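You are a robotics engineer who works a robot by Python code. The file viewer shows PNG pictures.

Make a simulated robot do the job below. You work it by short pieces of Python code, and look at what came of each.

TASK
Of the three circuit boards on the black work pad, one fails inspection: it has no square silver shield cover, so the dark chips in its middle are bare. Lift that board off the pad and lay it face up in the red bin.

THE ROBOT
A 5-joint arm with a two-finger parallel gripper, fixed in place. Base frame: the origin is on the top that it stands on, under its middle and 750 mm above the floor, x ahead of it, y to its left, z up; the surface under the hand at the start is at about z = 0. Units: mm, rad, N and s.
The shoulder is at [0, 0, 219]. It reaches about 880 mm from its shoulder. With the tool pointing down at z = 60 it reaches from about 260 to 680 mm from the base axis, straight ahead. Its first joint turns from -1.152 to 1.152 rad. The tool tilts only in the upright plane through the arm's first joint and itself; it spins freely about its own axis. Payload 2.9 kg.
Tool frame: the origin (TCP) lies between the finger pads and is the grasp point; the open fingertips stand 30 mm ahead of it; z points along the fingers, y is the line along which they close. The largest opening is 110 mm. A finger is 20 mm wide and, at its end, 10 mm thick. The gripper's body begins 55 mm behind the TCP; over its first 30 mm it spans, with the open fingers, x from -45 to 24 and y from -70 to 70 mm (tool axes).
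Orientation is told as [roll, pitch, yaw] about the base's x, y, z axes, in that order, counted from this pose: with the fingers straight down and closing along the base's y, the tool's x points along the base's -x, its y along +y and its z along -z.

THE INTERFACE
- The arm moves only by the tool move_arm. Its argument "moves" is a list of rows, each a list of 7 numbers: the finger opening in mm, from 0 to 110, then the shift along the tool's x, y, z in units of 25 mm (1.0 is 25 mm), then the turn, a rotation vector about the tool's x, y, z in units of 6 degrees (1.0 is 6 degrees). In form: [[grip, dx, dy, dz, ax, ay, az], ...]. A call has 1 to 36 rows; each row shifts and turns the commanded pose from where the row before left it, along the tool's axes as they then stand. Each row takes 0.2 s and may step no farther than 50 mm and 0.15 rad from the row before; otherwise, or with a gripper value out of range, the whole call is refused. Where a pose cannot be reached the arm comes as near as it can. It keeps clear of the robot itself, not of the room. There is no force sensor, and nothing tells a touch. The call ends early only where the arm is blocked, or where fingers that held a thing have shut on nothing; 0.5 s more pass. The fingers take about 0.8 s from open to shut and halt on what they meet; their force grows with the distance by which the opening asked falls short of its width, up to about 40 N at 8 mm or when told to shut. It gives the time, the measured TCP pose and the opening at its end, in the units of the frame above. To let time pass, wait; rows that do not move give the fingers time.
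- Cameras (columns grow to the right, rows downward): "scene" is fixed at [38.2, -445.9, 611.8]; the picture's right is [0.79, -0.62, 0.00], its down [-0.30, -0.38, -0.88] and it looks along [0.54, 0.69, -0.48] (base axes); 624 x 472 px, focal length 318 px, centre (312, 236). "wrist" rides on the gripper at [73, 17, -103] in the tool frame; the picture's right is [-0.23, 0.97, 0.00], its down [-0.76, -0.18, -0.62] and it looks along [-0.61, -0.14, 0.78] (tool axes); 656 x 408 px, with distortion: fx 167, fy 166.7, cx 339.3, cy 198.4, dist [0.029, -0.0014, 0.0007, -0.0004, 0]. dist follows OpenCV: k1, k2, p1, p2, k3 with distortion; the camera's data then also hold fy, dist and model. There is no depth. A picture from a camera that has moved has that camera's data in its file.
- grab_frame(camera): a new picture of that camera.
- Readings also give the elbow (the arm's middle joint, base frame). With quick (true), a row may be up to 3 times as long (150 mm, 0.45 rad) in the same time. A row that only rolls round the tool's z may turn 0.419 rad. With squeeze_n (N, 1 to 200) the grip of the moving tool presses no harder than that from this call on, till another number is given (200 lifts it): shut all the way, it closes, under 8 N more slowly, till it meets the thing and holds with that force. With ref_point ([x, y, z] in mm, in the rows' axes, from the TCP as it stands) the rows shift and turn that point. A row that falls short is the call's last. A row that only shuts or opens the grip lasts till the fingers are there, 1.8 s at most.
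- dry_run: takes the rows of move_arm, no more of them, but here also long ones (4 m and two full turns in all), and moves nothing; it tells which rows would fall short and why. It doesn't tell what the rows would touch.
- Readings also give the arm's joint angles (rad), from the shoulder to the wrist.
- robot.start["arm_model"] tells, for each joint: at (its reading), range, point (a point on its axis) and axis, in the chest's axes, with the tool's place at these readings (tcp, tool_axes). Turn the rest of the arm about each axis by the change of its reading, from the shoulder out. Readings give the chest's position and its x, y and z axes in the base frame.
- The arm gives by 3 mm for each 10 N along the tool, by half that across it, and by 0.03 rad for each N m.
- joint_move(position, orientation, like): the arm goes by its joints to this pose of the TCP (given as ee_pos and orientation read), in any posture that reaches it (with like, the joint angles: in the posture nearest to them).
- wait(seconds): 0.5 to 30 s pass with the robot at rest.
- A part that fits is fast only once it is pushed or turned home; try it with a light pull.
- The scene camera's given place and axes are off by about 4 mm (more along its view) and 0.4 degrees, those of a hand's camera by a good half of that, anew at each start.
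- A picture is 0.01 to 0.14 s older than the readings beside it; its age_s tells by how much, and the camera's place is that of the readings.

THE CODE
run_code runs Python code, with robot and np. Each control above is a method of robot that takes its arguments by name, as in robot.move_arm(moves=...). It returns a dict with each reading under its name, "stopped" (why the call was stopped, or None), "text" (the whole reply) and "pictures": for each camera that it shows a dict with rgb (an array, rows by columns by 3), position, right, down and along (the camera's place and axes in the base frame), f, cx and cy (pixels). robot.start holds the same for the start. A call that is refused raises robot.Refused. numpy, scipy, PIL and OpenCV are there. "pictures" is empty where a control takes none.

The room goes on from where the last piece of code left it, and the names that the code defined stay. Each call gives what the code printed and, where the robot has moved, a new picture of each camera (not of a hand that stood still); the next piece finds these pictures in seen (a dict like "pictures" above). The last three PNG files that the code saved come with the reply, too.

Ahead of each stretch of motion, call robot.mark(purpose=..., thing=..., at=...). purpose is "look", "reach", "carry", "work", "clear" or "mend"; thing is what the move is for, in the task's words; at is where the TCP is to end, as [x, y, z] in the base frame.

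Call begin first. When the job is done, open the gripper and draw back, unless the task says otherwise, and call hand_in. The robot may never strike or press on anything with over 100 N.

Request:
begin()

```text
The code runs in /workdir/runs/start0.
time_s: 0.0
ee_pos: [426.0, 138.3, 287.7]
orientation: [-0.001, 0.0, 0.0]
gripper_width: 109.9
joint angles: [-0.312, 0.246, 0.0, 1.566, 0.0, 1.33, 0.312]
elbow: [105.1, 35.3, 541.7]
chest position: [0.5, 0.2, 218.3]
chest axes: [[1.0, 0.0, 0.0], [0.0, 1.0, 0.0], [0.0, 0.0, 1.0]]
at 0 s; pictures: scene, wrist
```

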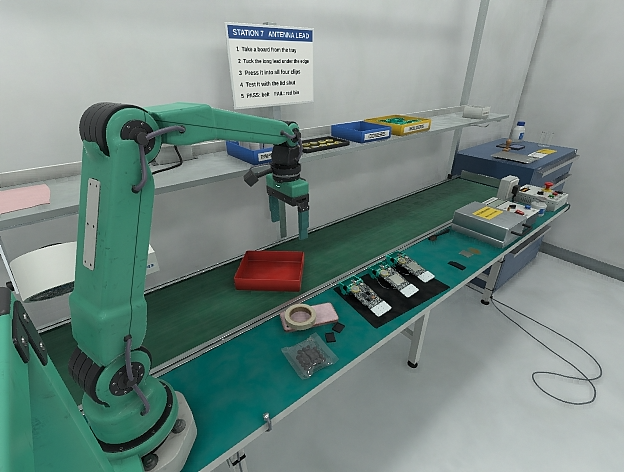

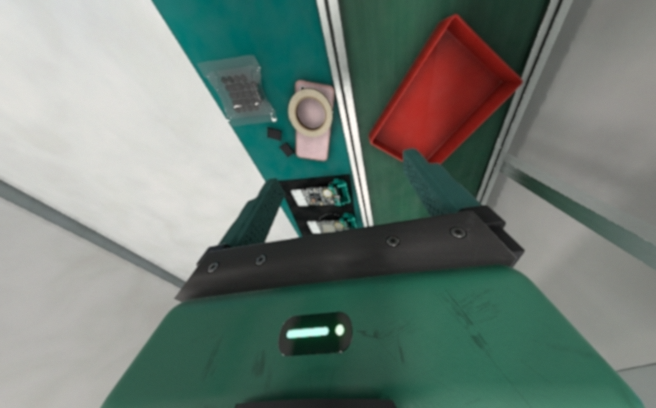

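```python
from PIL import Image
import cv2
print(robot.start.keys())
print(robot.start['arm_model'])
P=robot.start['pictures']
for k,v in P.items():
    print(k,{a:b for a,b in v.items() if a!='rgb'})
s=P['scene']['rgb']
def crop(img,x0,y0,x1,y1,sc,name):
    im=Image.fromarray(img[y0:y1,x0:x1]).resize(((x1-x0)*sc,(y1-y0)*sc),Image.LANCZOS); im.save(name)
crop(s,320,235,460,340,8,'a.png')
crop(s,220,230,330,310,8,'b.png')
crop(P['wrist']['rgb'],260,160,390,250,8,'c.png')
```

```text
dict_keys(['stopped', 'text', 'time_s', 'ee_pos', 'orientation', 'gripper_width', 'joint angles', 'elbow', 'chest position', 'chest axes', 'pictures', 'arm_model'])
{'at': [-0.31311, 0.24522, 0.0, 1.56573, 0.0, 1.33064, 0.31329], 'range': [[-1.11701, 1.11701], [-1.46608, 2.05949], [0.0, 0.0], [0.03491, 2.56563], [0.0, 0.0], [-1.8675, 2.16421], [-3.00197, 3.00197]], 'point': [[0.0, 0.0, -119.0], [0.0, 0.0, 0.0], [23.6, 7.6, 99.0], [105.4, 34.1, 322.8], [212.5, 68.8, 325.1], [426.2, 138.0, 270.1], [426.2, 138.0, 204.1]], 'axis': [[0.0, 0.0, -1.0], [-0.308, 0.9514, 0.0], [0.0, 0.0, 0.0], [-0.308, 0.9514, 0.0], [0.0, 0.0, 0.0], [-0.308, 0.9514, 0.0], [0.0, 0.0, -1.0]], 'slides': [False, False, False, False, False, False, False], 'tcp': [426.2, 138.0, 69.1], 'tool_axes': [[-1.0, 0.0001, 0.0], [0.0001, 1.0, 0.0], [0.0, 0.0, -1.0]]}
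scene {'position': array([  38.2, -445.9,  611.8]), 'right': array([ 0.7867, -0.6174,  0.    ]), 'down': array([-0.2969, -0.3783, -0.8768]), 'along': array([ 0.5413,  0.6897, -0.4809]), 'f': 318.0, 'cx': 312.0, 'cy': 236.0, 'age_s': 0.108}
wrist {'position': array([353.3, 156.2, 392.3]), 'right': array([2.276e-01, 9.738e-01, 5.000e-04]), 'down': array([ 0.7615, -0.1783,  0.6232]), 'along': array([ 0.607 , -0.1414, -0.7821]), 'f': 167.0, 'cx': 339.3, 'cy': 198.4, 'fy': 166.7, 'dist': array([ 0.029 , -0.0014,  0.0007, -0.0004,  0.    ]), 'model': 'radial', 'age_s': 0.111}
at 0 s; pictures: a.png, b.png, c.png
```

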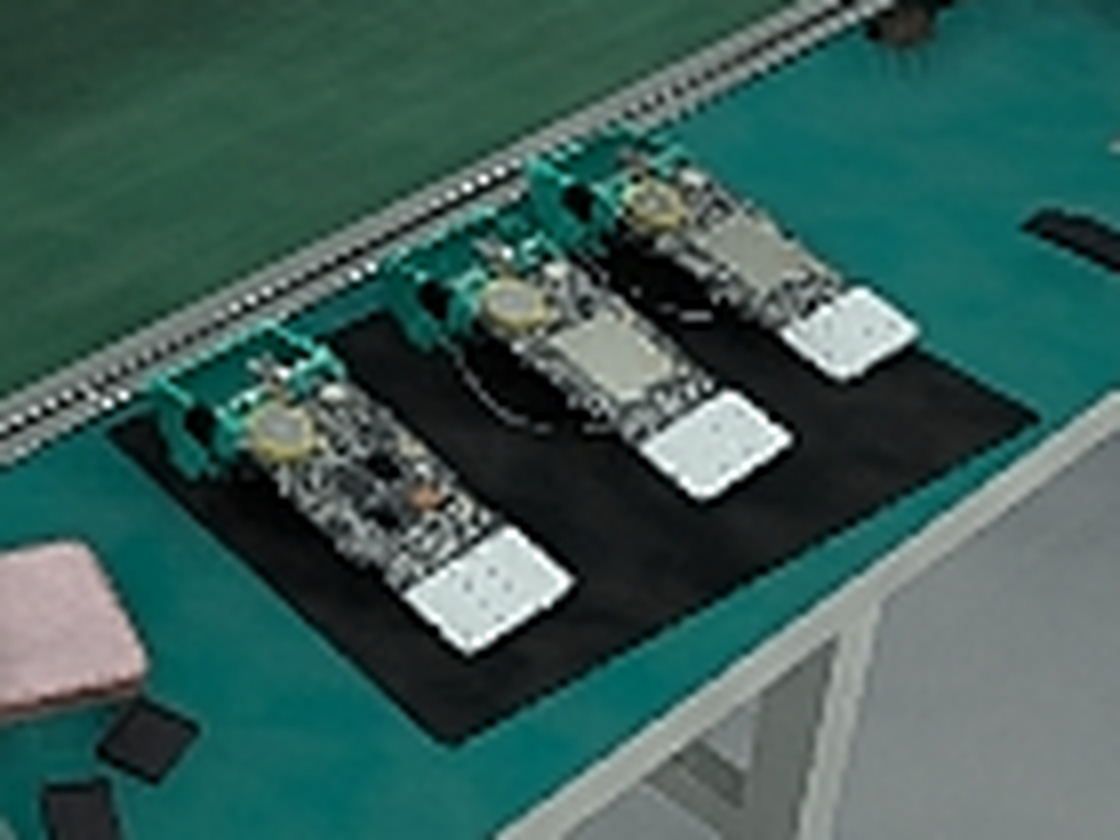

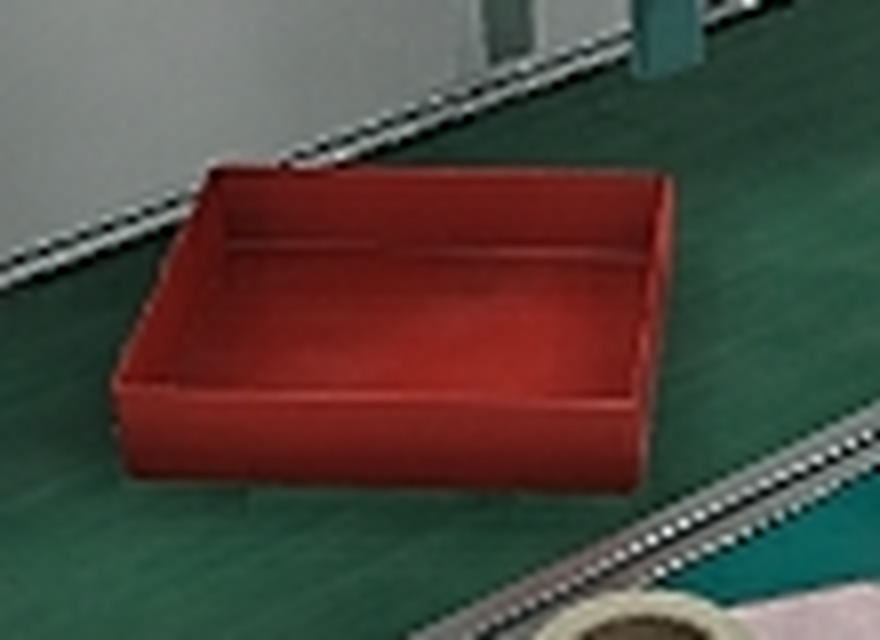

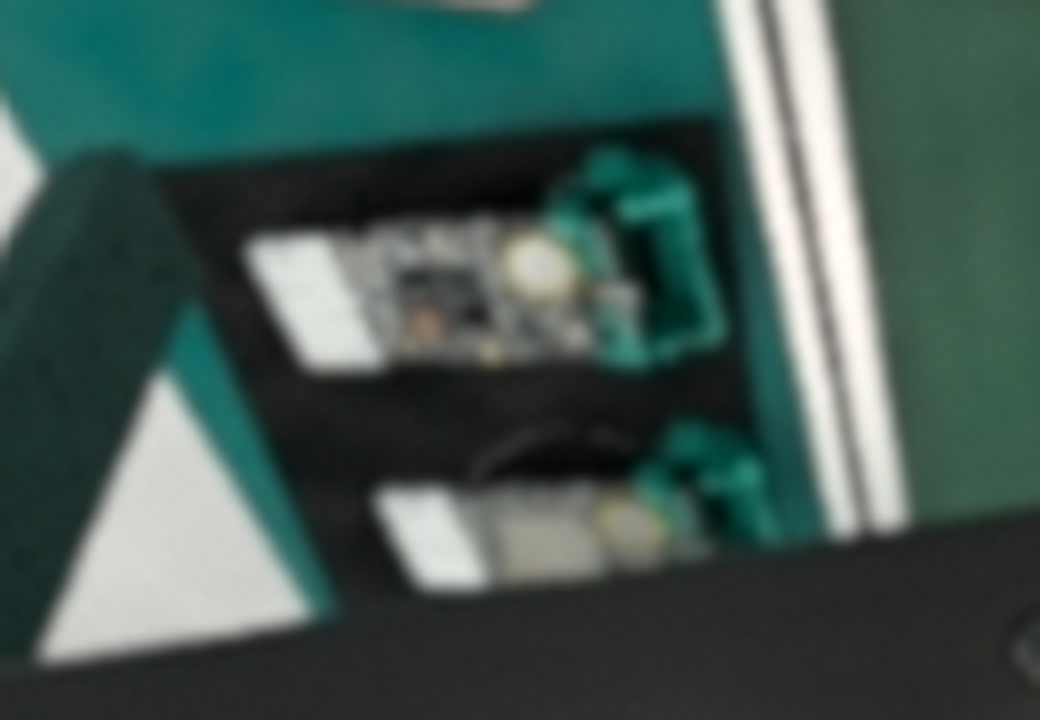

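```python
def ray(c,u,v):
    if 'dist' in c:
        K=np.array([[c['f'],0,c['cx']],[0,c['fy'],c['cy']],[0,0,1]])
        x,y=cv2.undistortPointsIter(np.array([[[u,v]]],float),K,np.array(c['dist']),None,None,(3,100,1e-9))[0,0]
    else:
        x,y=(u-c['cx'])/c['f'],(v-c['cy'])/c['f']
    d=c['right']*x+c['down']*y+c['along']
    return np.array(c['position']),d/np.linalg.norm(d)
def onz(c,u,v,z):
    o,d=ray(c,u,v); return o+d*(z-o[2])/d[2]
def tri(*obs):
    A=np.zeros((3,3));b=np.zeros(3);R=[]
    for c,u,v in obs:
        o,d=ray(c,u,v);M=np.eye(3)-np.outer(d,d);A+=M;b+=M@o;R.append((o,M))
    p=np.linalg.solve(A,b)
    return p.round(1),[round(float(np.linalg.norm(M@(p-o))),1) for o,M in R]
def proj(c,p):
    q=np.array(p,float)-c['position'];x,y,z=q@c['right'],q@c['down'],q@c['along']
    if 'dist' in c:
        K=np.array([[c['f'],0,c['cx']],[0,c['fy'],c['cy']],[0,0,1]])
        return cv2.projectPoints(np.array([[x,y,z]]),np.zeros(3),np.zeros(3),K,np.array(c['dist']))[0][0,0]
    return np.array([c['cx']+c['f']*x/z,c['cy']+c['f']*y/z])
S=P['scene'];W=P['wrist']
a=lambda u,v:(S,320+u/8-.5,235+v/8-.5)
b=lambda u,v:(S,220+u/8-.5,230+v/8-.5)
c=lambda u,v:(W,260+u/8-.5,160+v/8-.5)
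print('white near-left end',tri(a(470,657),c(243,240)))
print('white far end',tri(a(578,580),c(308,372)))
print('white near inner',tri(a(403,595),c(325,233)))
print('white far inner',tri(a(512,525),c(388,368)))
print('coin',tri(a(283,430),c(540,265)))
print('orange',tri(a(427,497),c(428,323)))
print('pad corner',tri(a(105,432),c(722,115)))
print('green far top',tri(a(275,325),c(720,330)))
print('green near top',tri(a(155,380),c(685,195)))
print('2 white',tri(a(703,502),c(375,490)),tri(a(797,437),c(425,590)))
for p in [(450,748),(1043,415),(105,432)]: print(onz(*a(*p),0))
crop(W['rgb'],355,5,535,175,6,'c.png')
```

```text
white near-left end (array([588. , -42.4,   2.8]), [3.3, 3.3])
white far end (array([647.1, -41.2,   6. ]), [5.0, 5.0])
white near inner (array([588.4, -10.8,   8.1]), [3.3, 3.3])
white far inner (array([648.8,  -9.4,   9.4]), [5.5, 5.5])
coin (array([603.3,  63.9,  28.2]), [4.5, 4.5])
orange (array([627.9,  14.5,  16.2]), [4.2, 4.2])
pad corner (array([578.7, 132.9,  -3.7]), [4.8, 4.8])
green far top (array([650.3, 116.7,  23.8]), [3.2, 3.2])
green near top (array([588.3, 117.1,  26.1]), [4.4, 4.4])
2 white (array([717.5, -40.5,   3.7]), [3.7, 3.7]) (array([777.5, -39.2,   5.8]), [5.4, 5.4])
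[548.84758932 -65.70703668   0.        ]
[862.77995502 -88.48391483   0.        ]
[569.47647004 128.29799086   0.        ]
at 0 s; pictures: c.png
```

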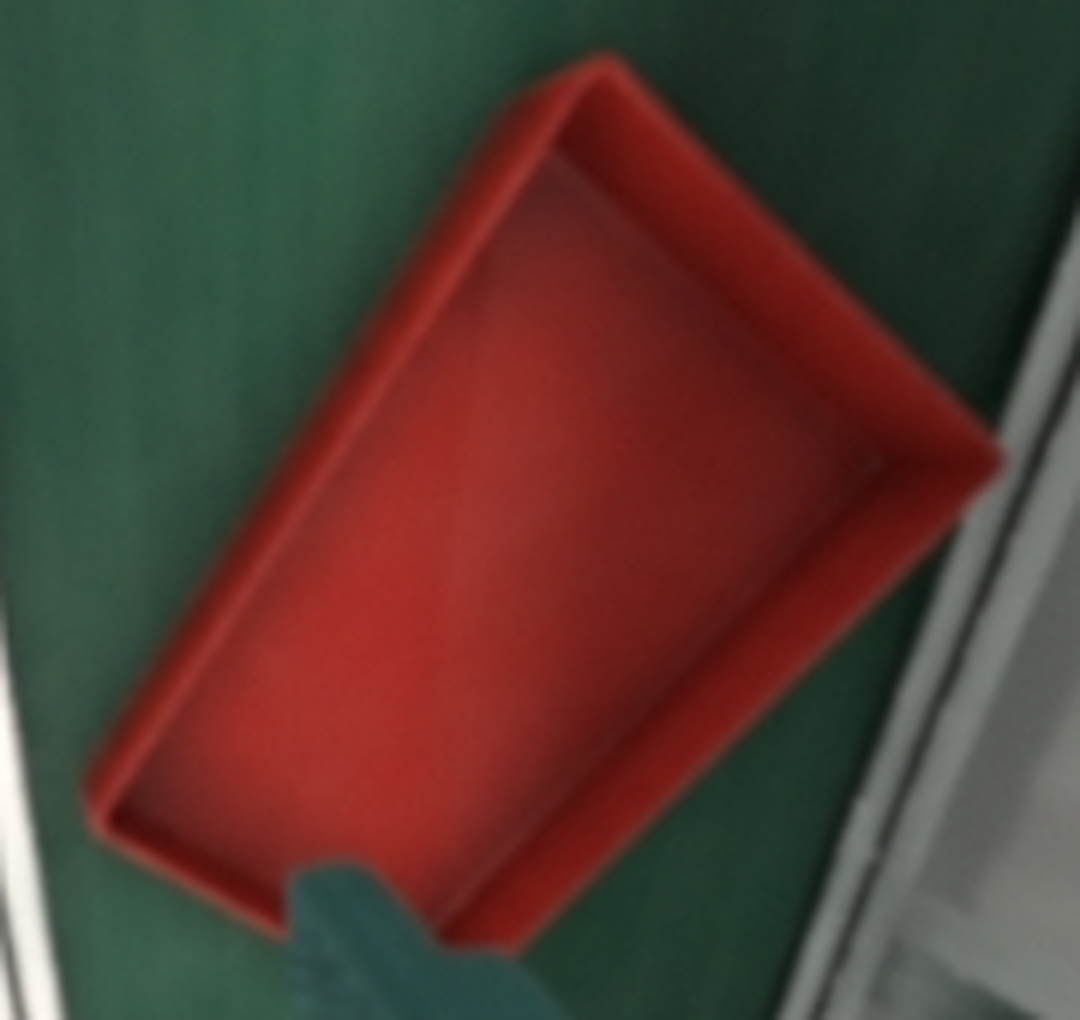

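```python
d=lambda u,v:(W,355+u/6-.5,5+v/6-.5)
print('rim near-left',tri(b(115,383),d(607,57)))
print('rim far-left',tri(b(212,166),d(1000,460)))
print('rim near-right',tri(b(640,403),d(97,825)))
print('bottom near-left',tri(b(130,477),d(515,100)))
print('bottom near-right',tri(b(640,492),d(85,785)))
print('inner floor far-left',tri(b(228,243),d(875,460)))
for z in (45,50,55):
  print(z,[onz(*b(*p),z).round(0) for p in [(115,383),(212,166),(672,175),(640,403)]])
Image.fromarray(s).resize((1872,1416),Image.LANCZOS).save('a.png')
Image.fromarray(W['rgb']).resize((1640,1020),Image.LANCZOS).save('b.png')
```

```text
rim near-left (array([341.2, 332.4,  27.9]), [0.9, 0.9])
rim far-left (array([455.2, 467.7,  18. ]), [0.9, 0.9])
rim near-right (array([494.5, 193.8,  30. ]), [2.2, 2.2])
bottom near-left (array([341.8, 331.9, -17.7]), [0.8, 0.8])
bottom near-right (array([494.8, 195.5, -13.9]), [2.3, 2.3])
inner floor far-left (array([455.1, 459.8, -19.1]), [1.0, 1.0])
45 [array([333., 309.,  45.]), array([436., 427.,  45.]), array([586., 299.,  45.]), array([480., 177.,  45.])]
50 [array([330., 302.,  50.]), array([432., 419.,  50.]), array([581., 293.,  50.]), array([476., 172.,  50.])]
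55 [array([328., 295.,  55.]), array([429., 411.,  55.]), array([577., 286.,  55.]), array([472., 166.,  55.])]
at 0 s; pictures: a.png, b.png
```

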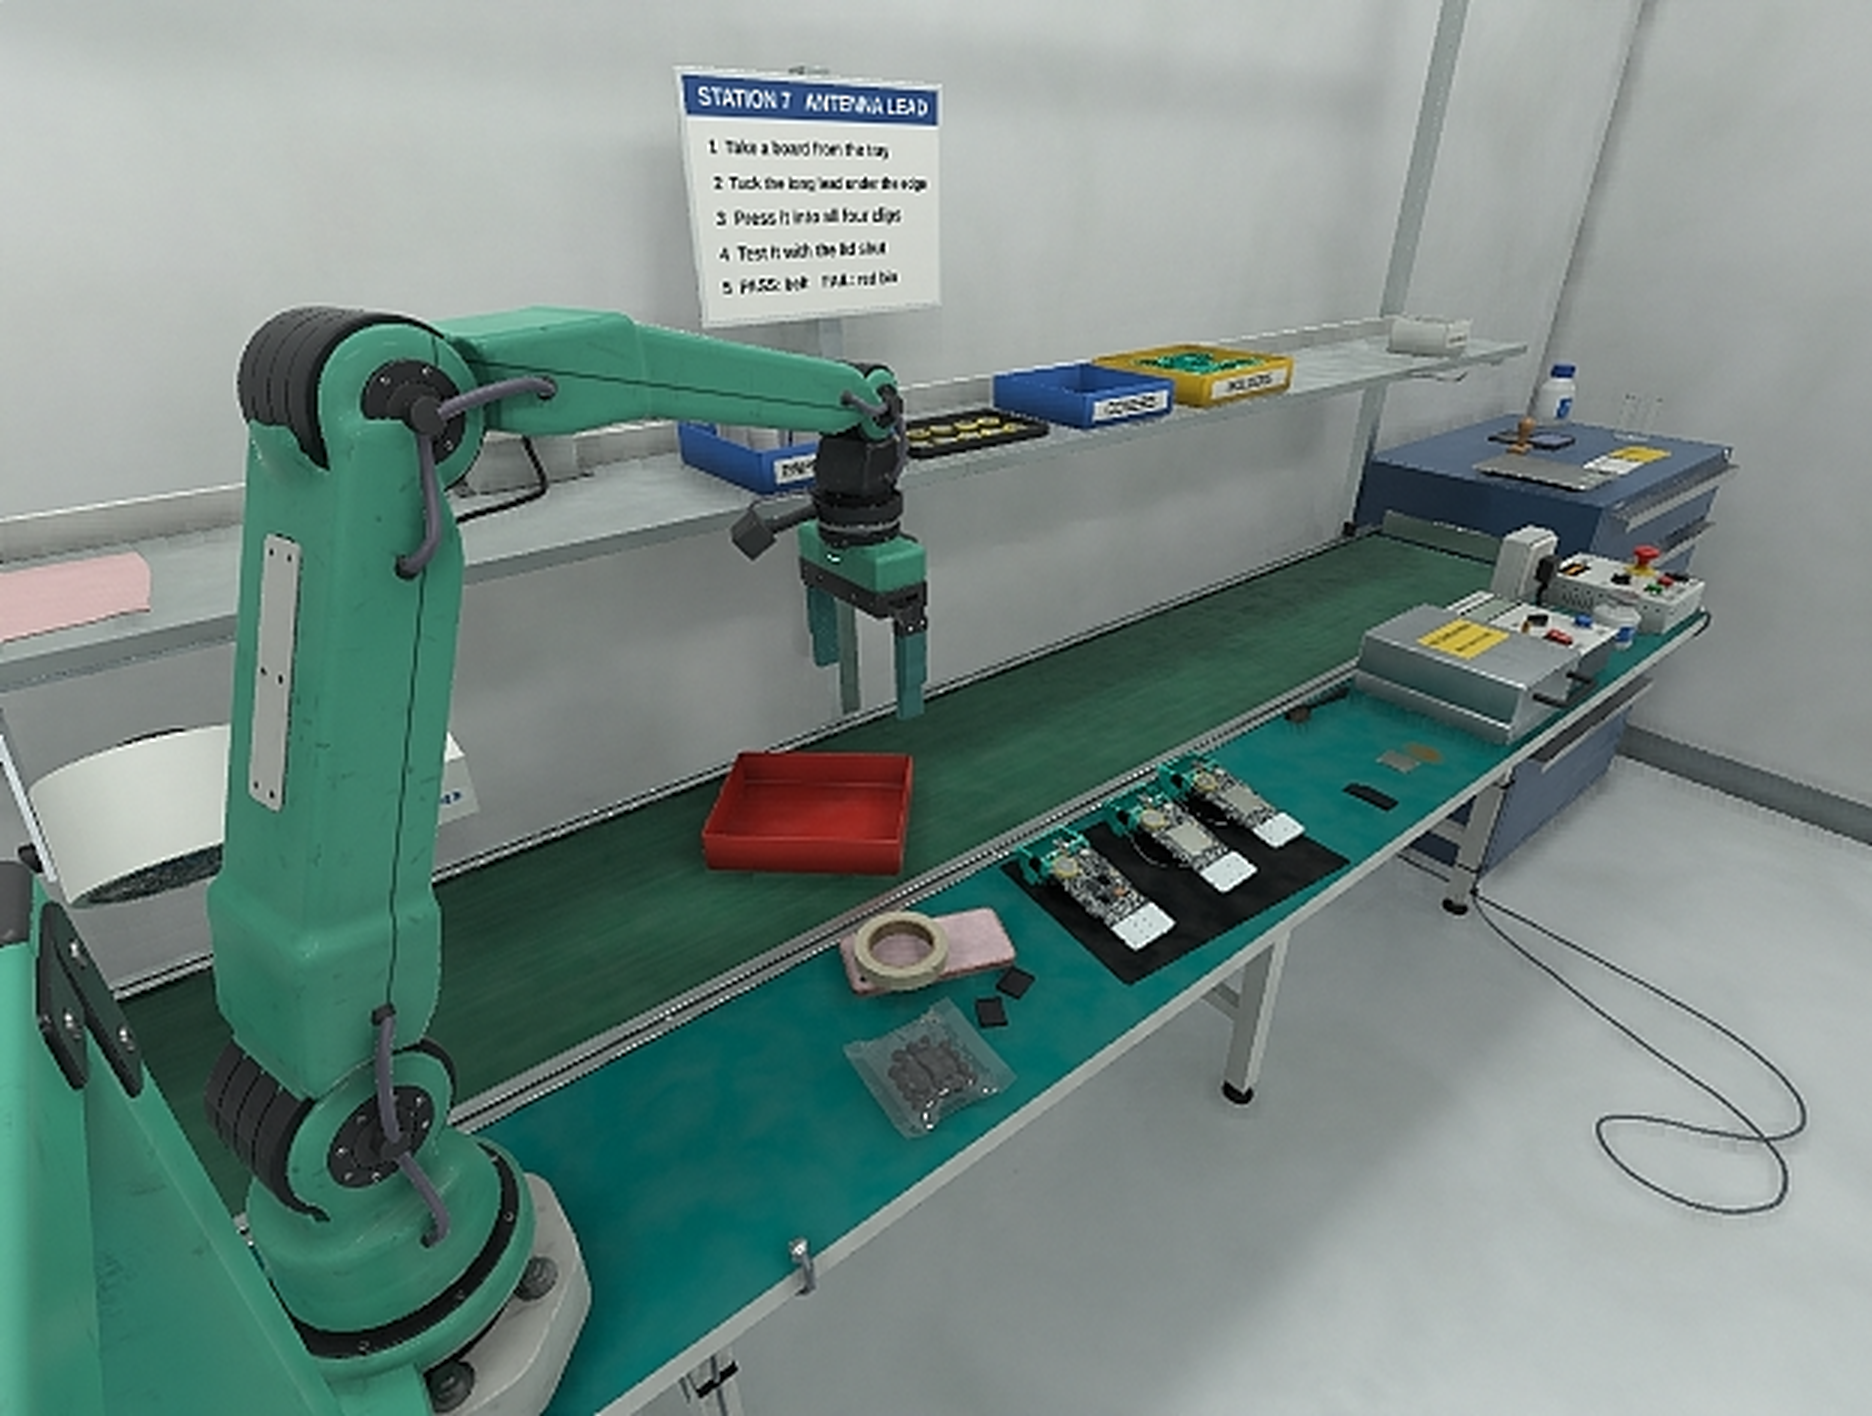

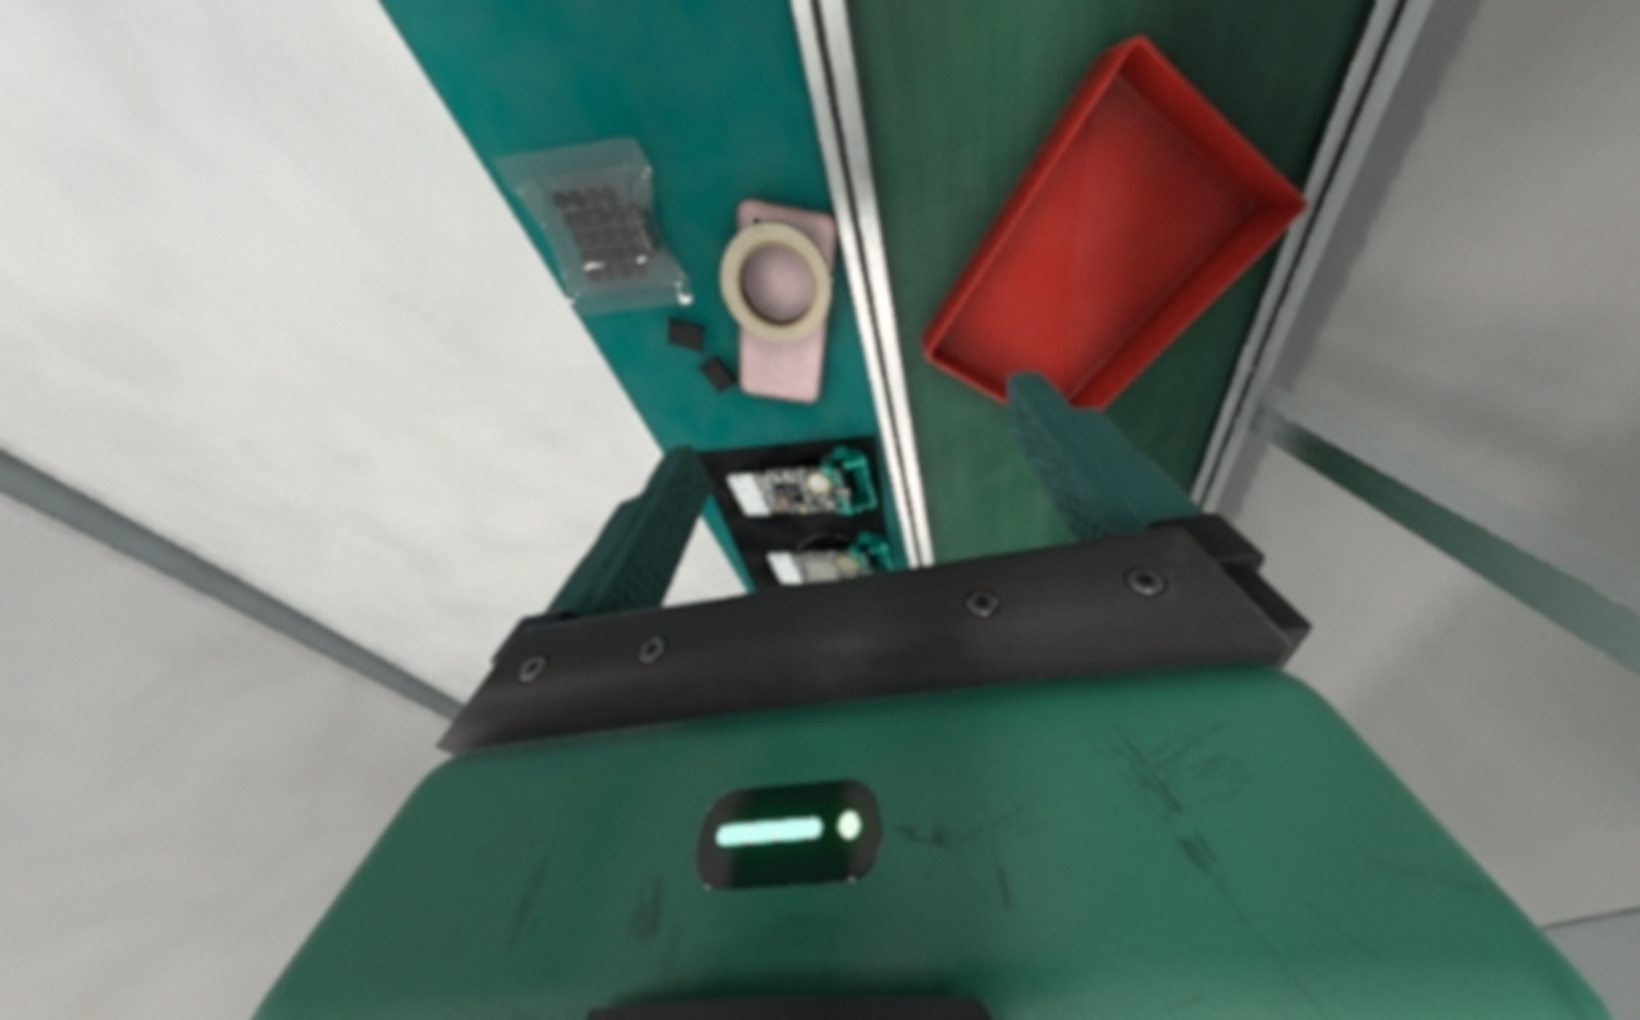

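```python
from scipy.spatial.transform import Rotation as Rot
R0=np.diag([-1.,1,-1])
def Rof(o): return Rot.from_euler('xyz',o).as_matrix()@R0
cur=dict(p=np.array(robot.start['ee_pos'],float),yaw=0.0,g=110.)
def rows_for(poses):
    p,yaw=cur['p'].copy(),cur['yaw'];rows=[]
    for q,y,g in poses:
        R=Rof([0,0,yaw]);dl=R.T@(np.array(q)-p)/25
        rows.append([float(g),*map(float,dl),0.,0.,float(-np.degrees(y-yaw)/6)])
        p,yaw=np.array(q,float),y
    return rows
def line(p1,yaw1,g1,n):
    out=[]
    for i in range(1,n+1):
        t=i/n;t=t*t*(3-2*t)
        out.append((cur['p']+(np.array(p1)-cur['p'])*t,cur['yaw']+(yaw1-cur['yaw'])*t,cur['g']+(g1-cur['g'])*t))
    return out
def go(poses,**k):
    r=robot.move_arm(moves=rows_for(poses),**k)
    cur.update(p=np.array(poses[-1][0],float),yaw=poses[-1][1],g=poses[-1][2])
    print(r['text']);return r
for z in (5,10,15):
    print([onz(*a(*p),z).round(0) for p in [(470,657),(578,580),(262,470),(345,378)]],[onz(*c(*p),z).round(0) for p in [(243,240),(308,372),(545,215),(600,362)]])
ps=line([615,38,100],np.radians(-90),92,14)
print(robot.dry_run(moves=rows_for(ps))['text'])
```

```text
[array([582., -45.,   5.]), array([641., -42.,   5.]), array([596.,  70.,   5.]), array([662.,  91.,   5.])] [array([590., -43.,   5.]), array([654., -44.,   5.]), array([604.,  64.,   5.]), array([675.,  66.,   5.])]
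[array([577., -48.,  10.]), array([636., -45.,  10.]), array([592.,  66.,  10.]), array([657.,  86.,  10.])] [array([587., -40.,  10.]), array([650., -41.,  10.]), array([601.,  65.,  10.]), array([671.,  67.,  10.])]
[array([573., -51.,  15.]), array([631., -49.,  15.]), array([587.,  62.,  15.]), array([652.,  82.,  15.])] [array([584., -38.,  15.]), array([646., -39.,  15.]), array([598.,  67.,  15.]), array([666.,  69.,  15.])]
every row is in reach
at 0 s; pictures: scene, wrist
```

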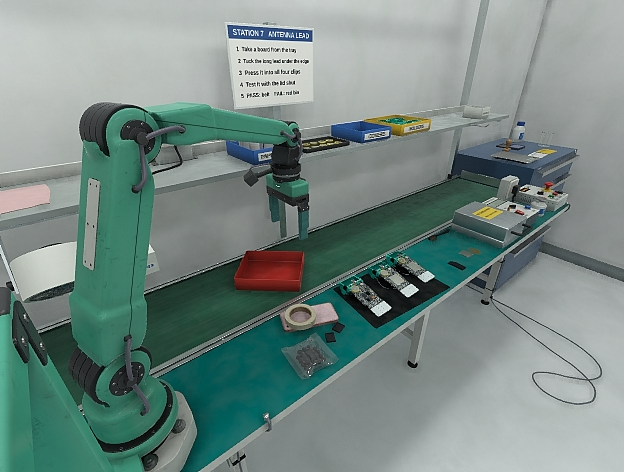

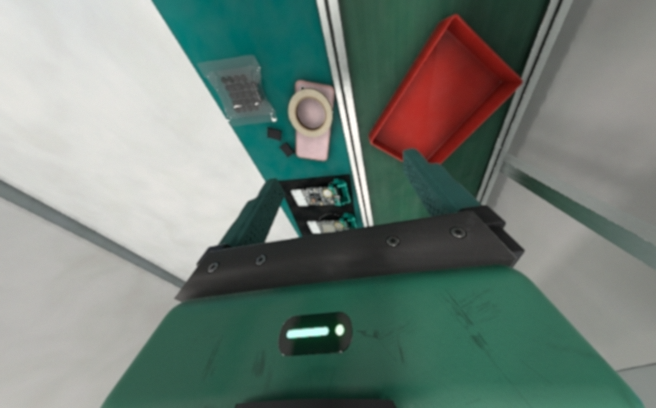

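```python
robot.mark(purpose="reach",thing="circuit board without a shield cover",at=[617,38,95])
r=go(line([617,38,95],np.radians(-90),92,17))
H=r['pictures'];print(H.keys())
W1=robot.grab_frame(camera='wrist')['pictures']['wrist']
crop(W1['rgb'],220,0,460,240,5,'a.png')
```

```text
time_s: 4.0
ee_pos: [617.7, 37.5, 96.8]
orientation: [0.004, 0.0, -1.572]
gripper_width: 92.3
joint angles: [-0.061, 0.937, 0.0, 1.019, 0.0, 1.182, 1.63]
elbow: [290.5, 19.7, 393.6]
joints allow a turn about the tool's z of: [1.222, -4.538]
chest position: [0.5, 0.2, 218.3]
chest axes: [[1.0, 0.0, 0.0], [0.0, 1.0, 0.0], [0.0, 0.0, 1.0]]
dict_keys([])
at 4 s; pictures: scene, wrist, a.png
```

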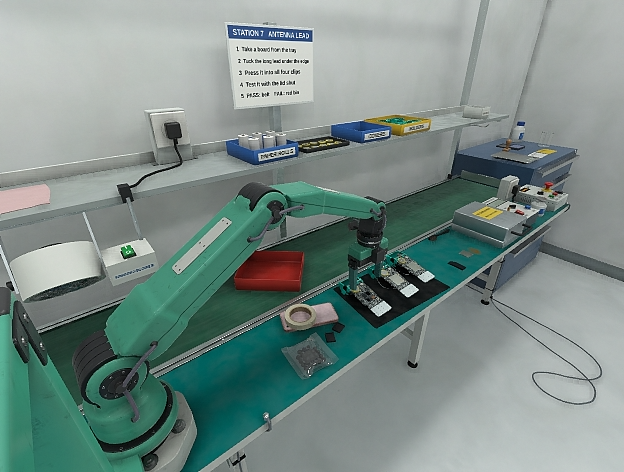

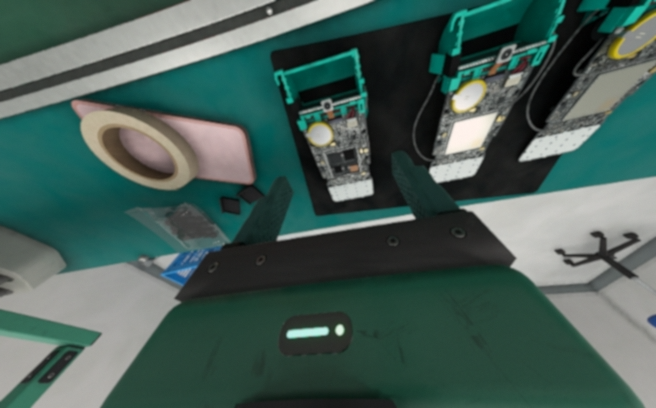

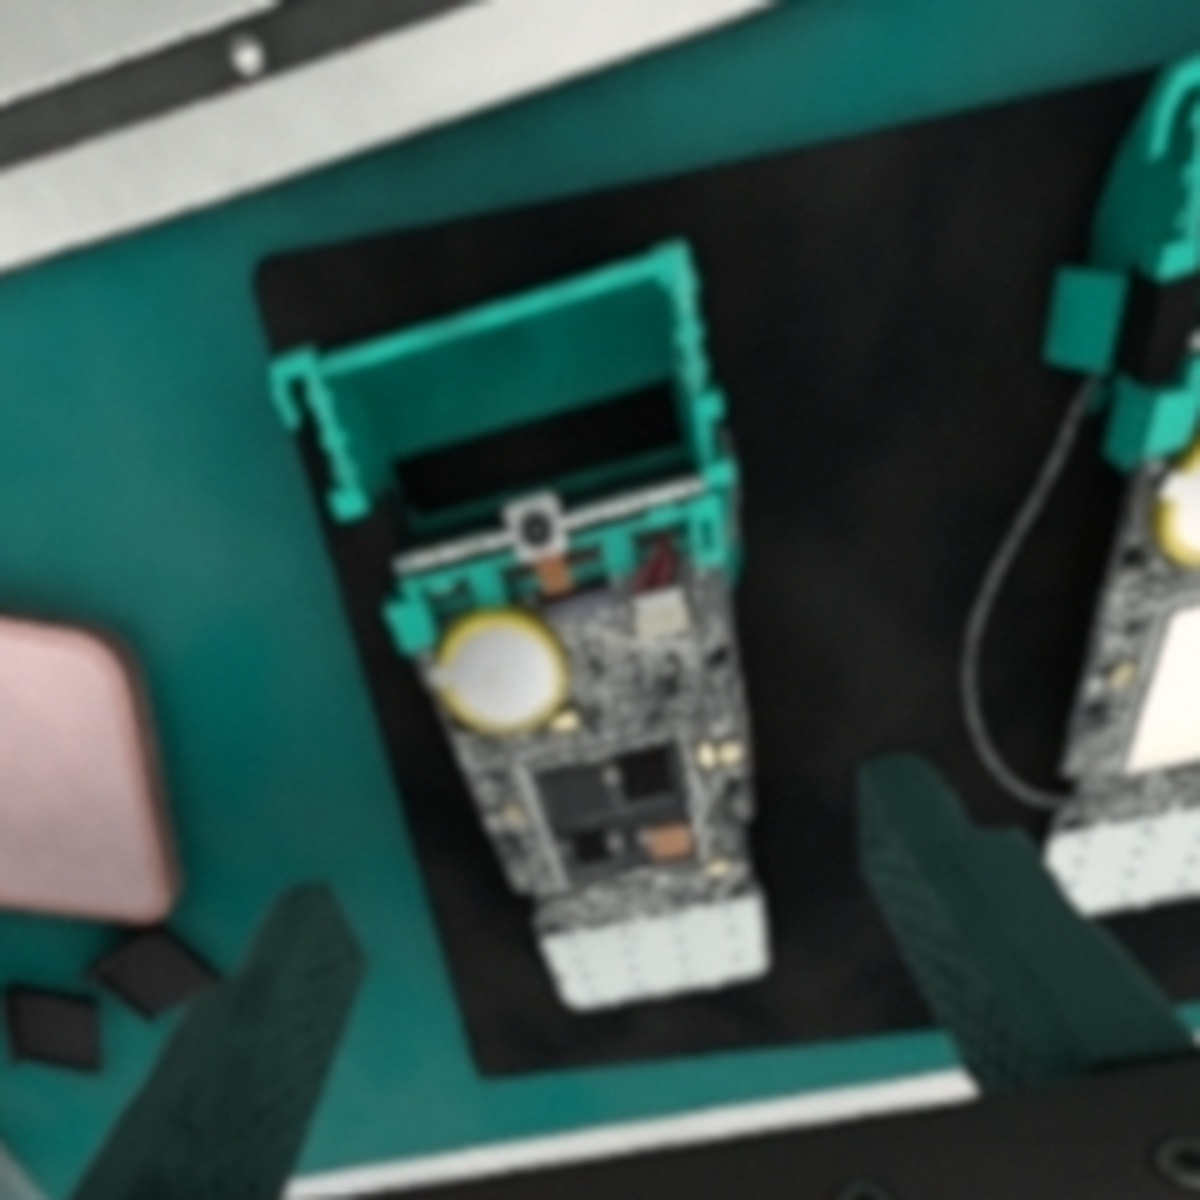

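```python
e=lambda u,v:(W1,220+u/5-.5,v/5-.5)
f_=lambda u,v:(W,u/2.5-.5,v/2.5-.5)
g_=lambda u,v:(S,u/3-.5,v/3-.5)
pts={
'w_end_near':[a(470,659),c(243,240),e(570,1012)],
'w_end_far':[a(579,580),c(308,372),e(772,970)],
'w_in_near':[a(403,595),c(325,233),e(538,936)],
'w_in_far':[a(512,525),c(388,368),e(762,893)],
'coin':[a(283,430),c(540,265),e(502,672)],
'orange':[a(427,497),c(428,323),e(668,842)],
'padc':[a(105,432),c(724,113),e(250,260)],
'padc2':[a(450,748),e(478,1080)],
'g_far_top':[a(275,325),c(720,330),e(682,245)],
'g_near_top':[a(155,380),c(685,195),e(305,358)],
'cam':[a(268,368),c(620,295),e(536,527)],
'conn':[a(335,393),c(572,335),e(662,613)],
'w2':[a(703,502),c(375,490),e(1085,917)],
'blk1':[a(148,742),f_(718,374),e(155,972)],
'blk2':[g_(990,1012),f_(686,335),e(53,1028)],
'r1':[b(115,383),d(607,57)],
'r2':[b(212,166),d(1000,460)],
'r3':[b(640,403),d(97,825)],
'b1':[b(130,477),d(515,100)],
'b3':[b(640,492),d(85,785)],
'f2':[b(228,243),d(875,460)],
}
for k,v in pts.items():
    print(k,tri(*v), tri(*v[1:]) if len(v)==3 else '')
print({k:v for k,v in W1.items() if k!='rgb'})
from scipy.optimize import least_squares
def adj(cam,x):
    c2=dict(cam);M=np.array([cam['right'],cam['down'],cam['along']]).T
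    xx=x[6:12] if 'dist' in cam else x[0:6]
    c2['position']=cam['position']+M@xx[:3]
    M2=M@Rot.from_rotvec(xx[3:]).as_matrix()
    c2['right'],c2['down'],c2['along']=M2.T
    return c2
sig=np.array([3,3,5,.006,.006,.006,2,2,3,.005,.005,.005])
def ba(pts):
    keys=list(pts)
    def res(x):
        out=list(x[:12]/sig)
        for i,k in enumerate(keys):
            for cam,u,v in pts[k]:
                out+=list((proj(adj(cam,x),x[12+3*i:15+3*i])-[u,v])/.6)
        return np.array(out)
    x0=np.concatenate([np.zeros(12)]+[tri(*pts[k])[0] for k in keys])
    o=least_squares(res,x0,loss='soft_l1',x_scale='jac')
    print(o.x[:12].round(4),o.cost)
    for i,k in enumerate(keys):print(k,o.x[12+3*i:15+3*i].round(1))
    return o.x
X=ba(pts)
```

```text
w_end_near (array([587.6, -43.5,   3.7]), [4.1, 3.2, 1.8]) (array([588.7, -41.7,   8.1]), [0.4, 0.4])
w_end_far (array([648.3, -41.6,   5.5]), [5.4, 4.3, 1.1]) (array([649.3, -40.2,  10. ]), [1.2, 1.2])
w_in_near (array([587.5, -11.4,   9.5]), [3.6, 3.3, 1.1]) (array([588.4,  -9.6,  14.2]), [0.0, 0.0])
w_in_far (array([648.2, -10.2,  10.7]), [6.0, 5.0, 1.7]) (array([648.2,  -7.3,  18.6]), [0.2, 0.2])
coin (array([602.5,  63.5,  29. ]), [4.5, 4.6, 0.5]) (array([603.4,  64.6,  35.7]), [0.2, 0.2])
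orange (array([627.3,  13.6,  17.5]), [4.7, 4.0, 1.5]) (array([627.7,  15.5,  23.7]), [0.1, 0.1])
padc (array([576.1, 132.5,  -1.1]), [4.3, 5.1, 1.4]) (array([577.1, 132.4,   7. ]), [0.7, 0.7])
padc2 (array([549.4, -67.4,   1.4]), [1.8, 1.8]) 
g_far_top (array([648.6, 116.3,  25.1]), [2.9, 3.6, 0.9]) (array([647.2, 116.6,  32.4]), [0.3, 0.3])
g_near_top (array([586.7, 116.7,  27.9]), [4.2, 4.7, 0.8]) (array([587.8, 116.8,  34.8]), [0.1, 0.1])
cam (array([616.8,  87.5,  36. ]), [3.6, 3.8, 0.7]) (array([617.1,  88.1,  42. ]), [0.4, 0.4])
conn (array([634.6,  66.9,  29. ]), [5.3, 4.6, 0.8]) (array([635.2,  67.5,  35.4]), [0.6, 0.6])
w2 (array([725.8, -41. ,   2.1]), [8.9, 2.6, 9.6]) (array([741.1, -53.5, -11.9]), [3.5, 3.5])
blk1 (array([475.1,  -2.9,   2.5]), [3.3, 3.8, 1.5]) (array([477.4,  -0.9,   7.6]), [0.1, 0.1])
blk2 (array([434.9, -15. ,   3.5]), [3.0, 3.6, 1.5]) (array([437.5, -12.8,   8.3]), [0.2, 0.2])
r1 (array([341.2, 332.4,  27.9]), [0.9, 0.9]) 
r2 (array([455.2, 467.7,  18. ]), [0.9, 0.9]) 
r3 (array([494.5, 193.8,  30. ]), [2.2, 2.2]) 
b1 (array([341.8, 331.9, -17.7]), [0.8, 0.8]) 
b3 (array([494.8, 195.5, -13.9]), [2.3, 2.3]) 
f2 (array([455.1, 459.8, -19.1]), [1.0, 1.0]) 
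{'position': array([632.6, 110.8, 200. ]), 'right': array([ 0.9739, -0.2269,  0.0036]), 'down': array([-0.1799, -0.7623,  0.6218]), 'along': array([-0.1383, -0.6061, -0.7832]), 'f': 167.0, 'cx': 339.3, 'cy': 198.4, 'fy': 166.7, 'dist': array([ 0.029 , -0.0014,  0.0007, -0.0004,  0.    ]), 'model': 'radial', 'age_s': 0.132}
[ 1.3400e-02 -1.9585e+00 -2.7313e+00  6.9000e-03  2.5000e-03 -6.0000e-04
 -4.2790e-01 -4.9360e-01  1.7447e+00  4.0000e-04  0.0000e+00 -1.1000e-03] 15.797263528165784
w_end_near [588.5 -41.4   7.9]
w_end_far [648.4 -39.2   9.2]
w_in_near [588.2  -9.3  14. ]
w_in_far [647.8  -8.5  15.5]
coin [602.9  64.5  34.7]
orange [627.2  15.2  22.7]
padc [576.4 131.1   5.9]
padc2 [552.8 -63.9   6.1]
g_far_top [646.3 115.7  33.2]
g_near_top [587.3 116.1  34.1]
cam [616.6  87.5  42.4]
conn [634.5  67.9  34.9]
w2 [732.7 -42.8   5. ]
blk1 [477.4  -1.2   6.6]
blk2 [437.5 -13.    7.1]
r1 [341.3 324.   43. ]
r2 [448.6 444.4  42.6]
r3 [492.2 191.   41.5]
b1 [341.9 324.   -2. ]
b3 [492.7 192.6  -1.8]
f2 [449.5 439.3   5. ]
at 4 s; pictures: none, as the robot has not moved
```

```python
pts.pop('w2');X=ba(pts)
Ws=[robot.grab_frame(camera='wrist')['pictures']['wrist']['rgb'].astype(float) for _ in range(4)]
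avg=np.mean(Ws,0)
Wa=adj(W1,X)
def projN(c,Pn):
    q=Pn-c['position'];Q=np.stack([q@c['right'],q@c['down'],q@c['along']],-1)
    x=Q[...,0]/Q[...,2];y=Q[...,1]/Q[...,2]
    if 'dist' in c:
        k1,k2,p1,p2,k3=c['dist'];r2=x*x+y*y;f=1+k1*r2+k2*r2*r2
        x,y=x*f+2*p1*x*y+p2*(r2+2*x*x),y*f+p1*(r2+2*y*y)+2*p2*x*y
    return (c['cx']+c['f']*x).astype('f4'),(c['cy']+c.get('fy',c['f'])*y).astype('f4')
def rect(cam,img,x0,x1,y0,y1,zf,sc,name,gam=1,step=20):
    xs,ys=np.meshgrid(np.arange(x0,x1,1/sc),np.arange(y1,y0,-1/sc))
    u,v=projN(cam,np.stack([xs,ys,zf(xs,ys)],-1))
    o=cv2.remap(img.astype('f4'),u,v,cv2.INTER_CUBIC)
    o=(255*np.clip(o/255,0,1)**gam).astype('u1').copy()
    for x in range(x0,x1,step):
        cv2.line(o,(int((x-x0)*sc),0),(int((x-x0)*sc),o.shape[0]),(255,255,0),1);cv2.putText(o,str(x),(int((x-x0)*sc)+2,12),0,.4,(255,255,255))
    for y in range(y0,y1,step):
        cv2.line(o,(0,int((y1-y)*sc)),(o.shape[1],int((y1-y)*sc)),(255,255,0),1);cv2.putText(o,str(y),(2,int((y1-y)*sc)-2),0,.4,(255,255,255))
    Image.fromarray(o).save(name)
rect(Wa,avg,540,740,-60,140,lambda x,y:8.5+.19*(y+40),5,'a.png',.6)
crop((255*(avg/255)**.5).astype('u1'),260,30,460,220,6,'b.png')
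crop(robot.grab_frame(camera='scene')['pictures']['scene']['rgb'],320,225,460,340,8,'c.png')
```

```text
[ 2.9820e-01 -1.8547e+00 -3.7370e+00  6.2000e-03  1.8000e-03  3.0000e-04
 -4.7910e-01 -6.8260e-01  1.4043e+00  2.0000e-03  5.0000e-04  4.0000e-04] 5.562774496678884
w_end_near [588.4 -41.7   6.6]
w_end_far [648.6 -39.4   7.9]
w_in_near [588.1  -9.5  12.6]
w_in_far [648.   -8.6  14.2]
coin [602.9  64.7  33.3]
orange [627.3  15.1  21.3]
padc [576.3 131.9   4.3]
padc2 [552.5 -64.1   4.8]
g_far_top [646.8 116.3  31.4]
g_near_top [587.2 116.7  32.6]
cam [616.7  87.9  40.8]
conn [634.8  68.   33.2]
blk1 [476.8  -1.1   5.3]
blk2 [436.8 -12.9   5.9]
r1 [340.6 325.5  41.6]
r2 [448.8 447.2  40.3]
r3 [492.  191.6  40.1]
b1 [341.2 325.5  -3.6]
b3 [492.5 193.3  -3.3]
f2 [449.6 442.    2.7]
at 4 s; pictures: a.png, b.png, c.png
```

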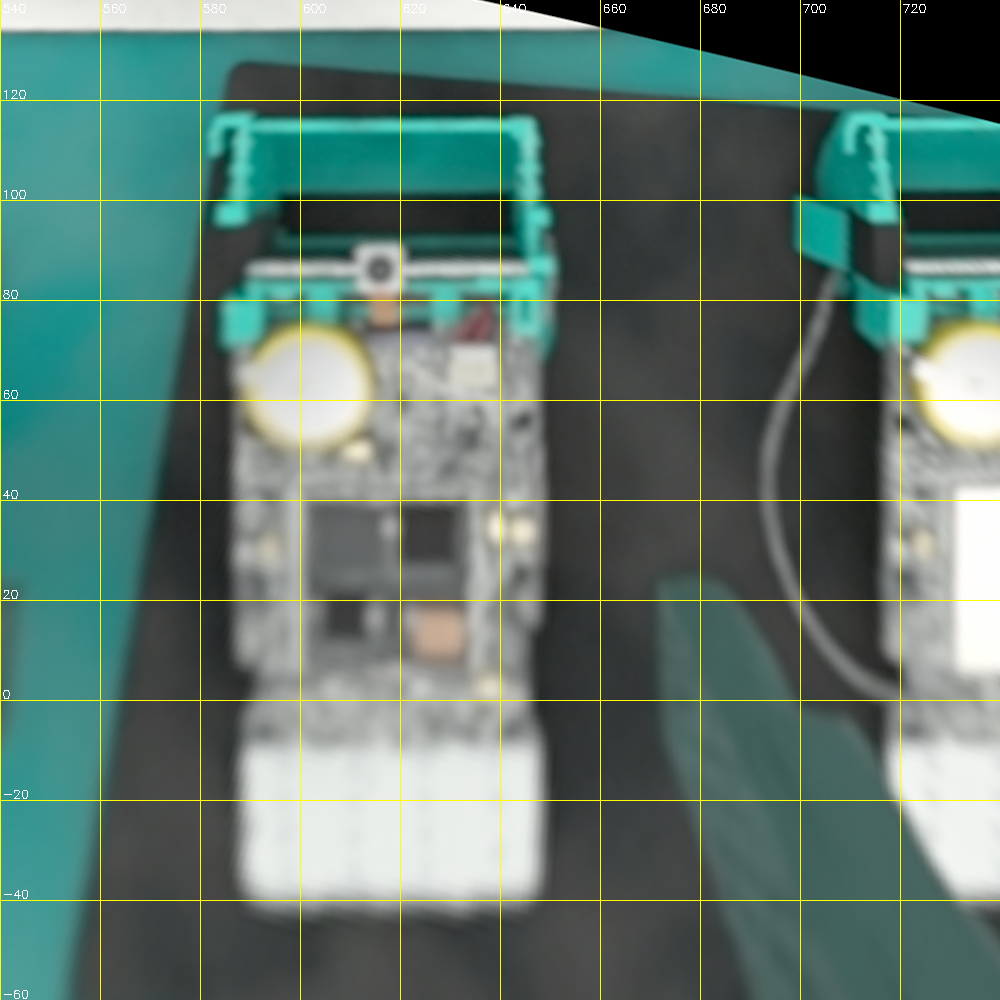

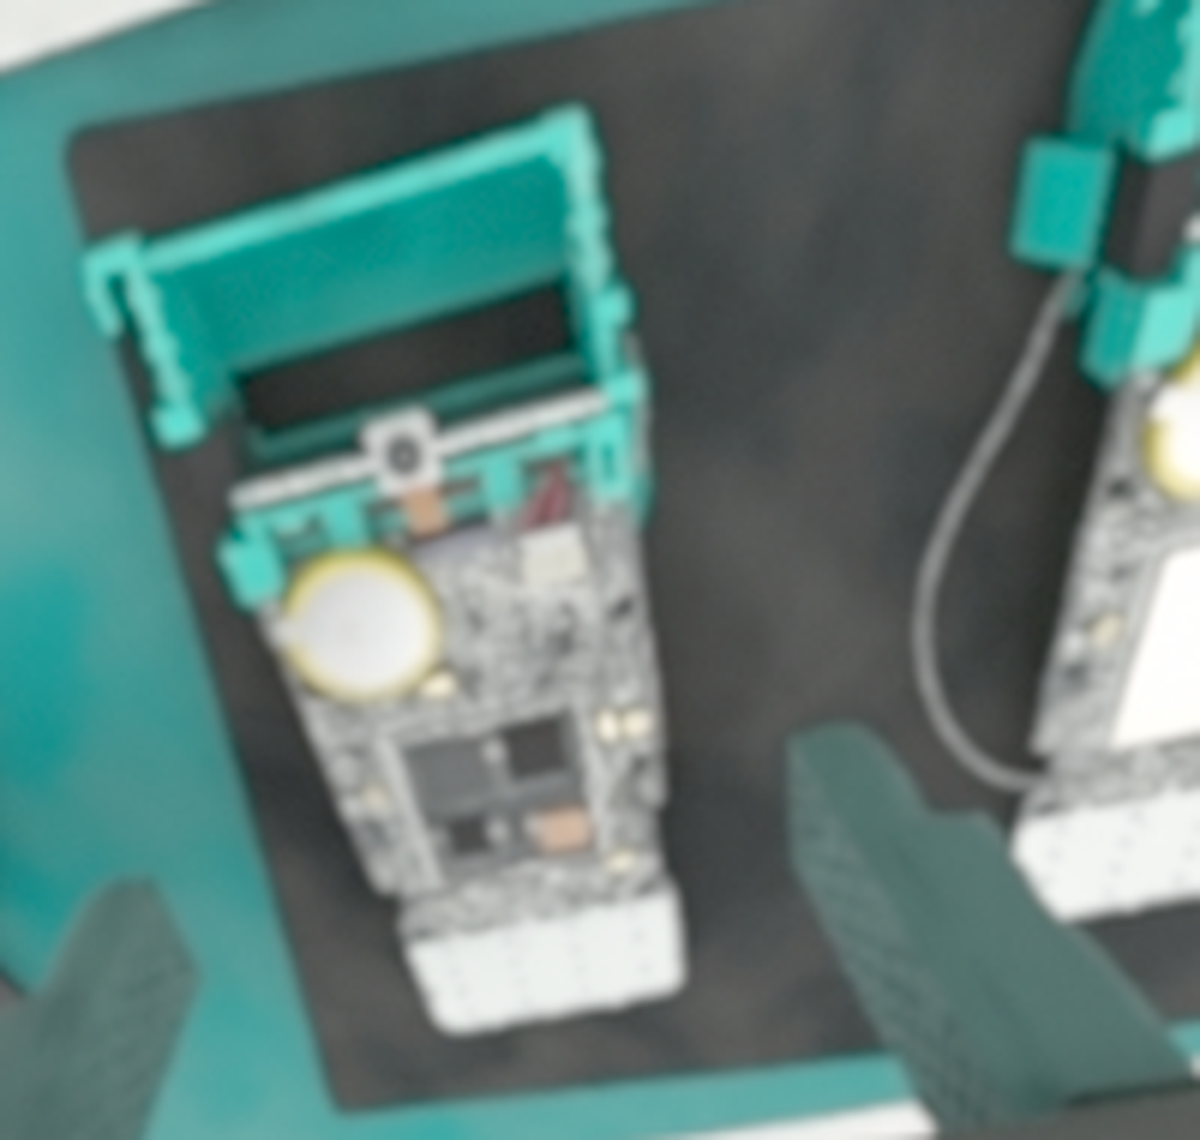

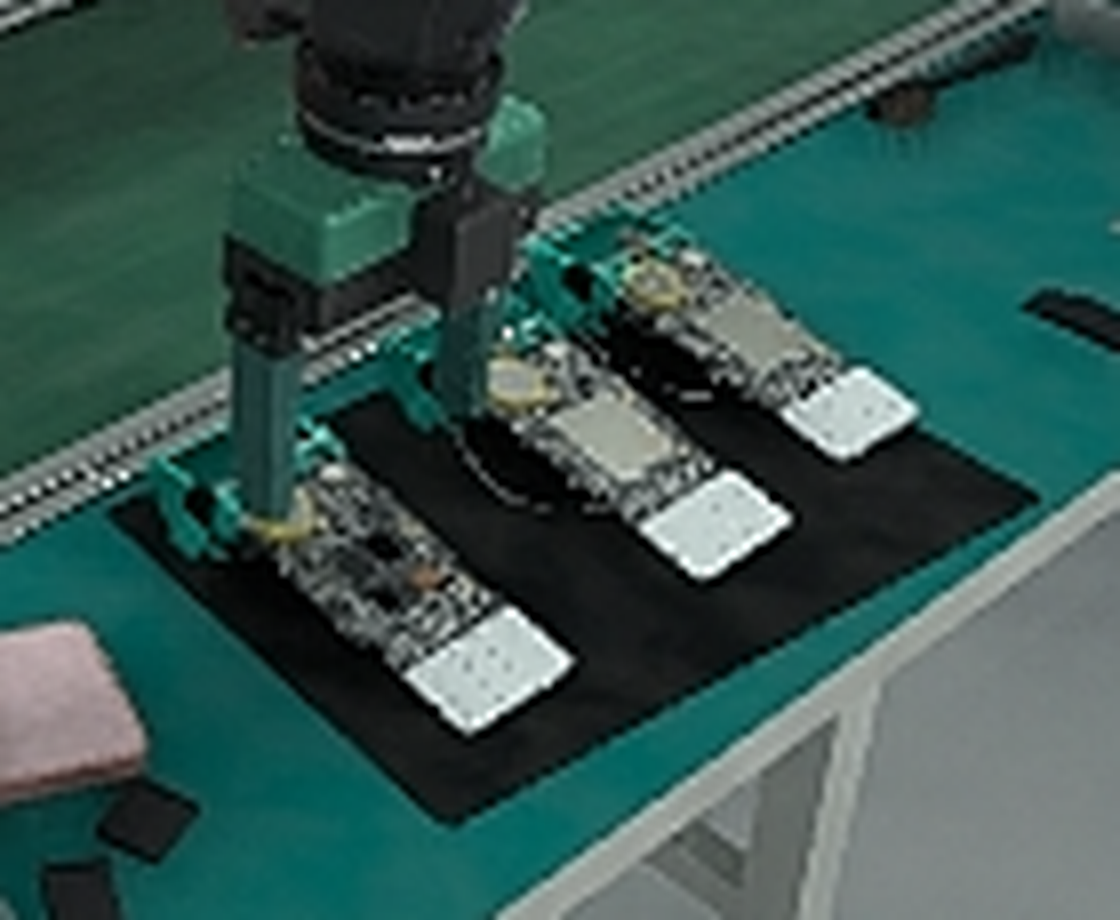

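```python
robot.mark(purpose="reach",thing="circuit board without a shield cover",at=[617,42,39])
r=go(line([617,42,39],np.radians(-90),84,6))
W2=robot.grab_frame(camera='wrist')['pictures']['wrist']
crop(W2['rgb'],220,0,460,240,5,'a.png')
crop(robot.grab_frame(camera='scene')['pictures']['scene']['rgb'],320,225,460,340,8,'c.png')
rect(adj(W2,X),W2['rgb'],540,740,-60,140,lambda x,y:7.2+.19*(y+40),5,'b.png',.6)
```

```text
time_s: 5.8
ee_pos: [618.0, 41.5, 38.9]
orientation: [0.002, 0.0, -1.57]
gripper_width: 82.7
joint angles: [-0.066, 1.014, 0.0, 1.044, 0.0, 1.082, 1.637]
elbow: [301.2, 21.6, 374.2]
joints allow a turn about the tool's z of: [1.222, -4.538]
chest position: [0.5, 0.2, 218.3]
chest axes: [[1.0, 0.0, 0.0], [0.0, 1.0, 0.0], [0.0, 0.0, 1.0]]
at 6 s; pictures: scene, wrist, a.png, c.png, b.png
```

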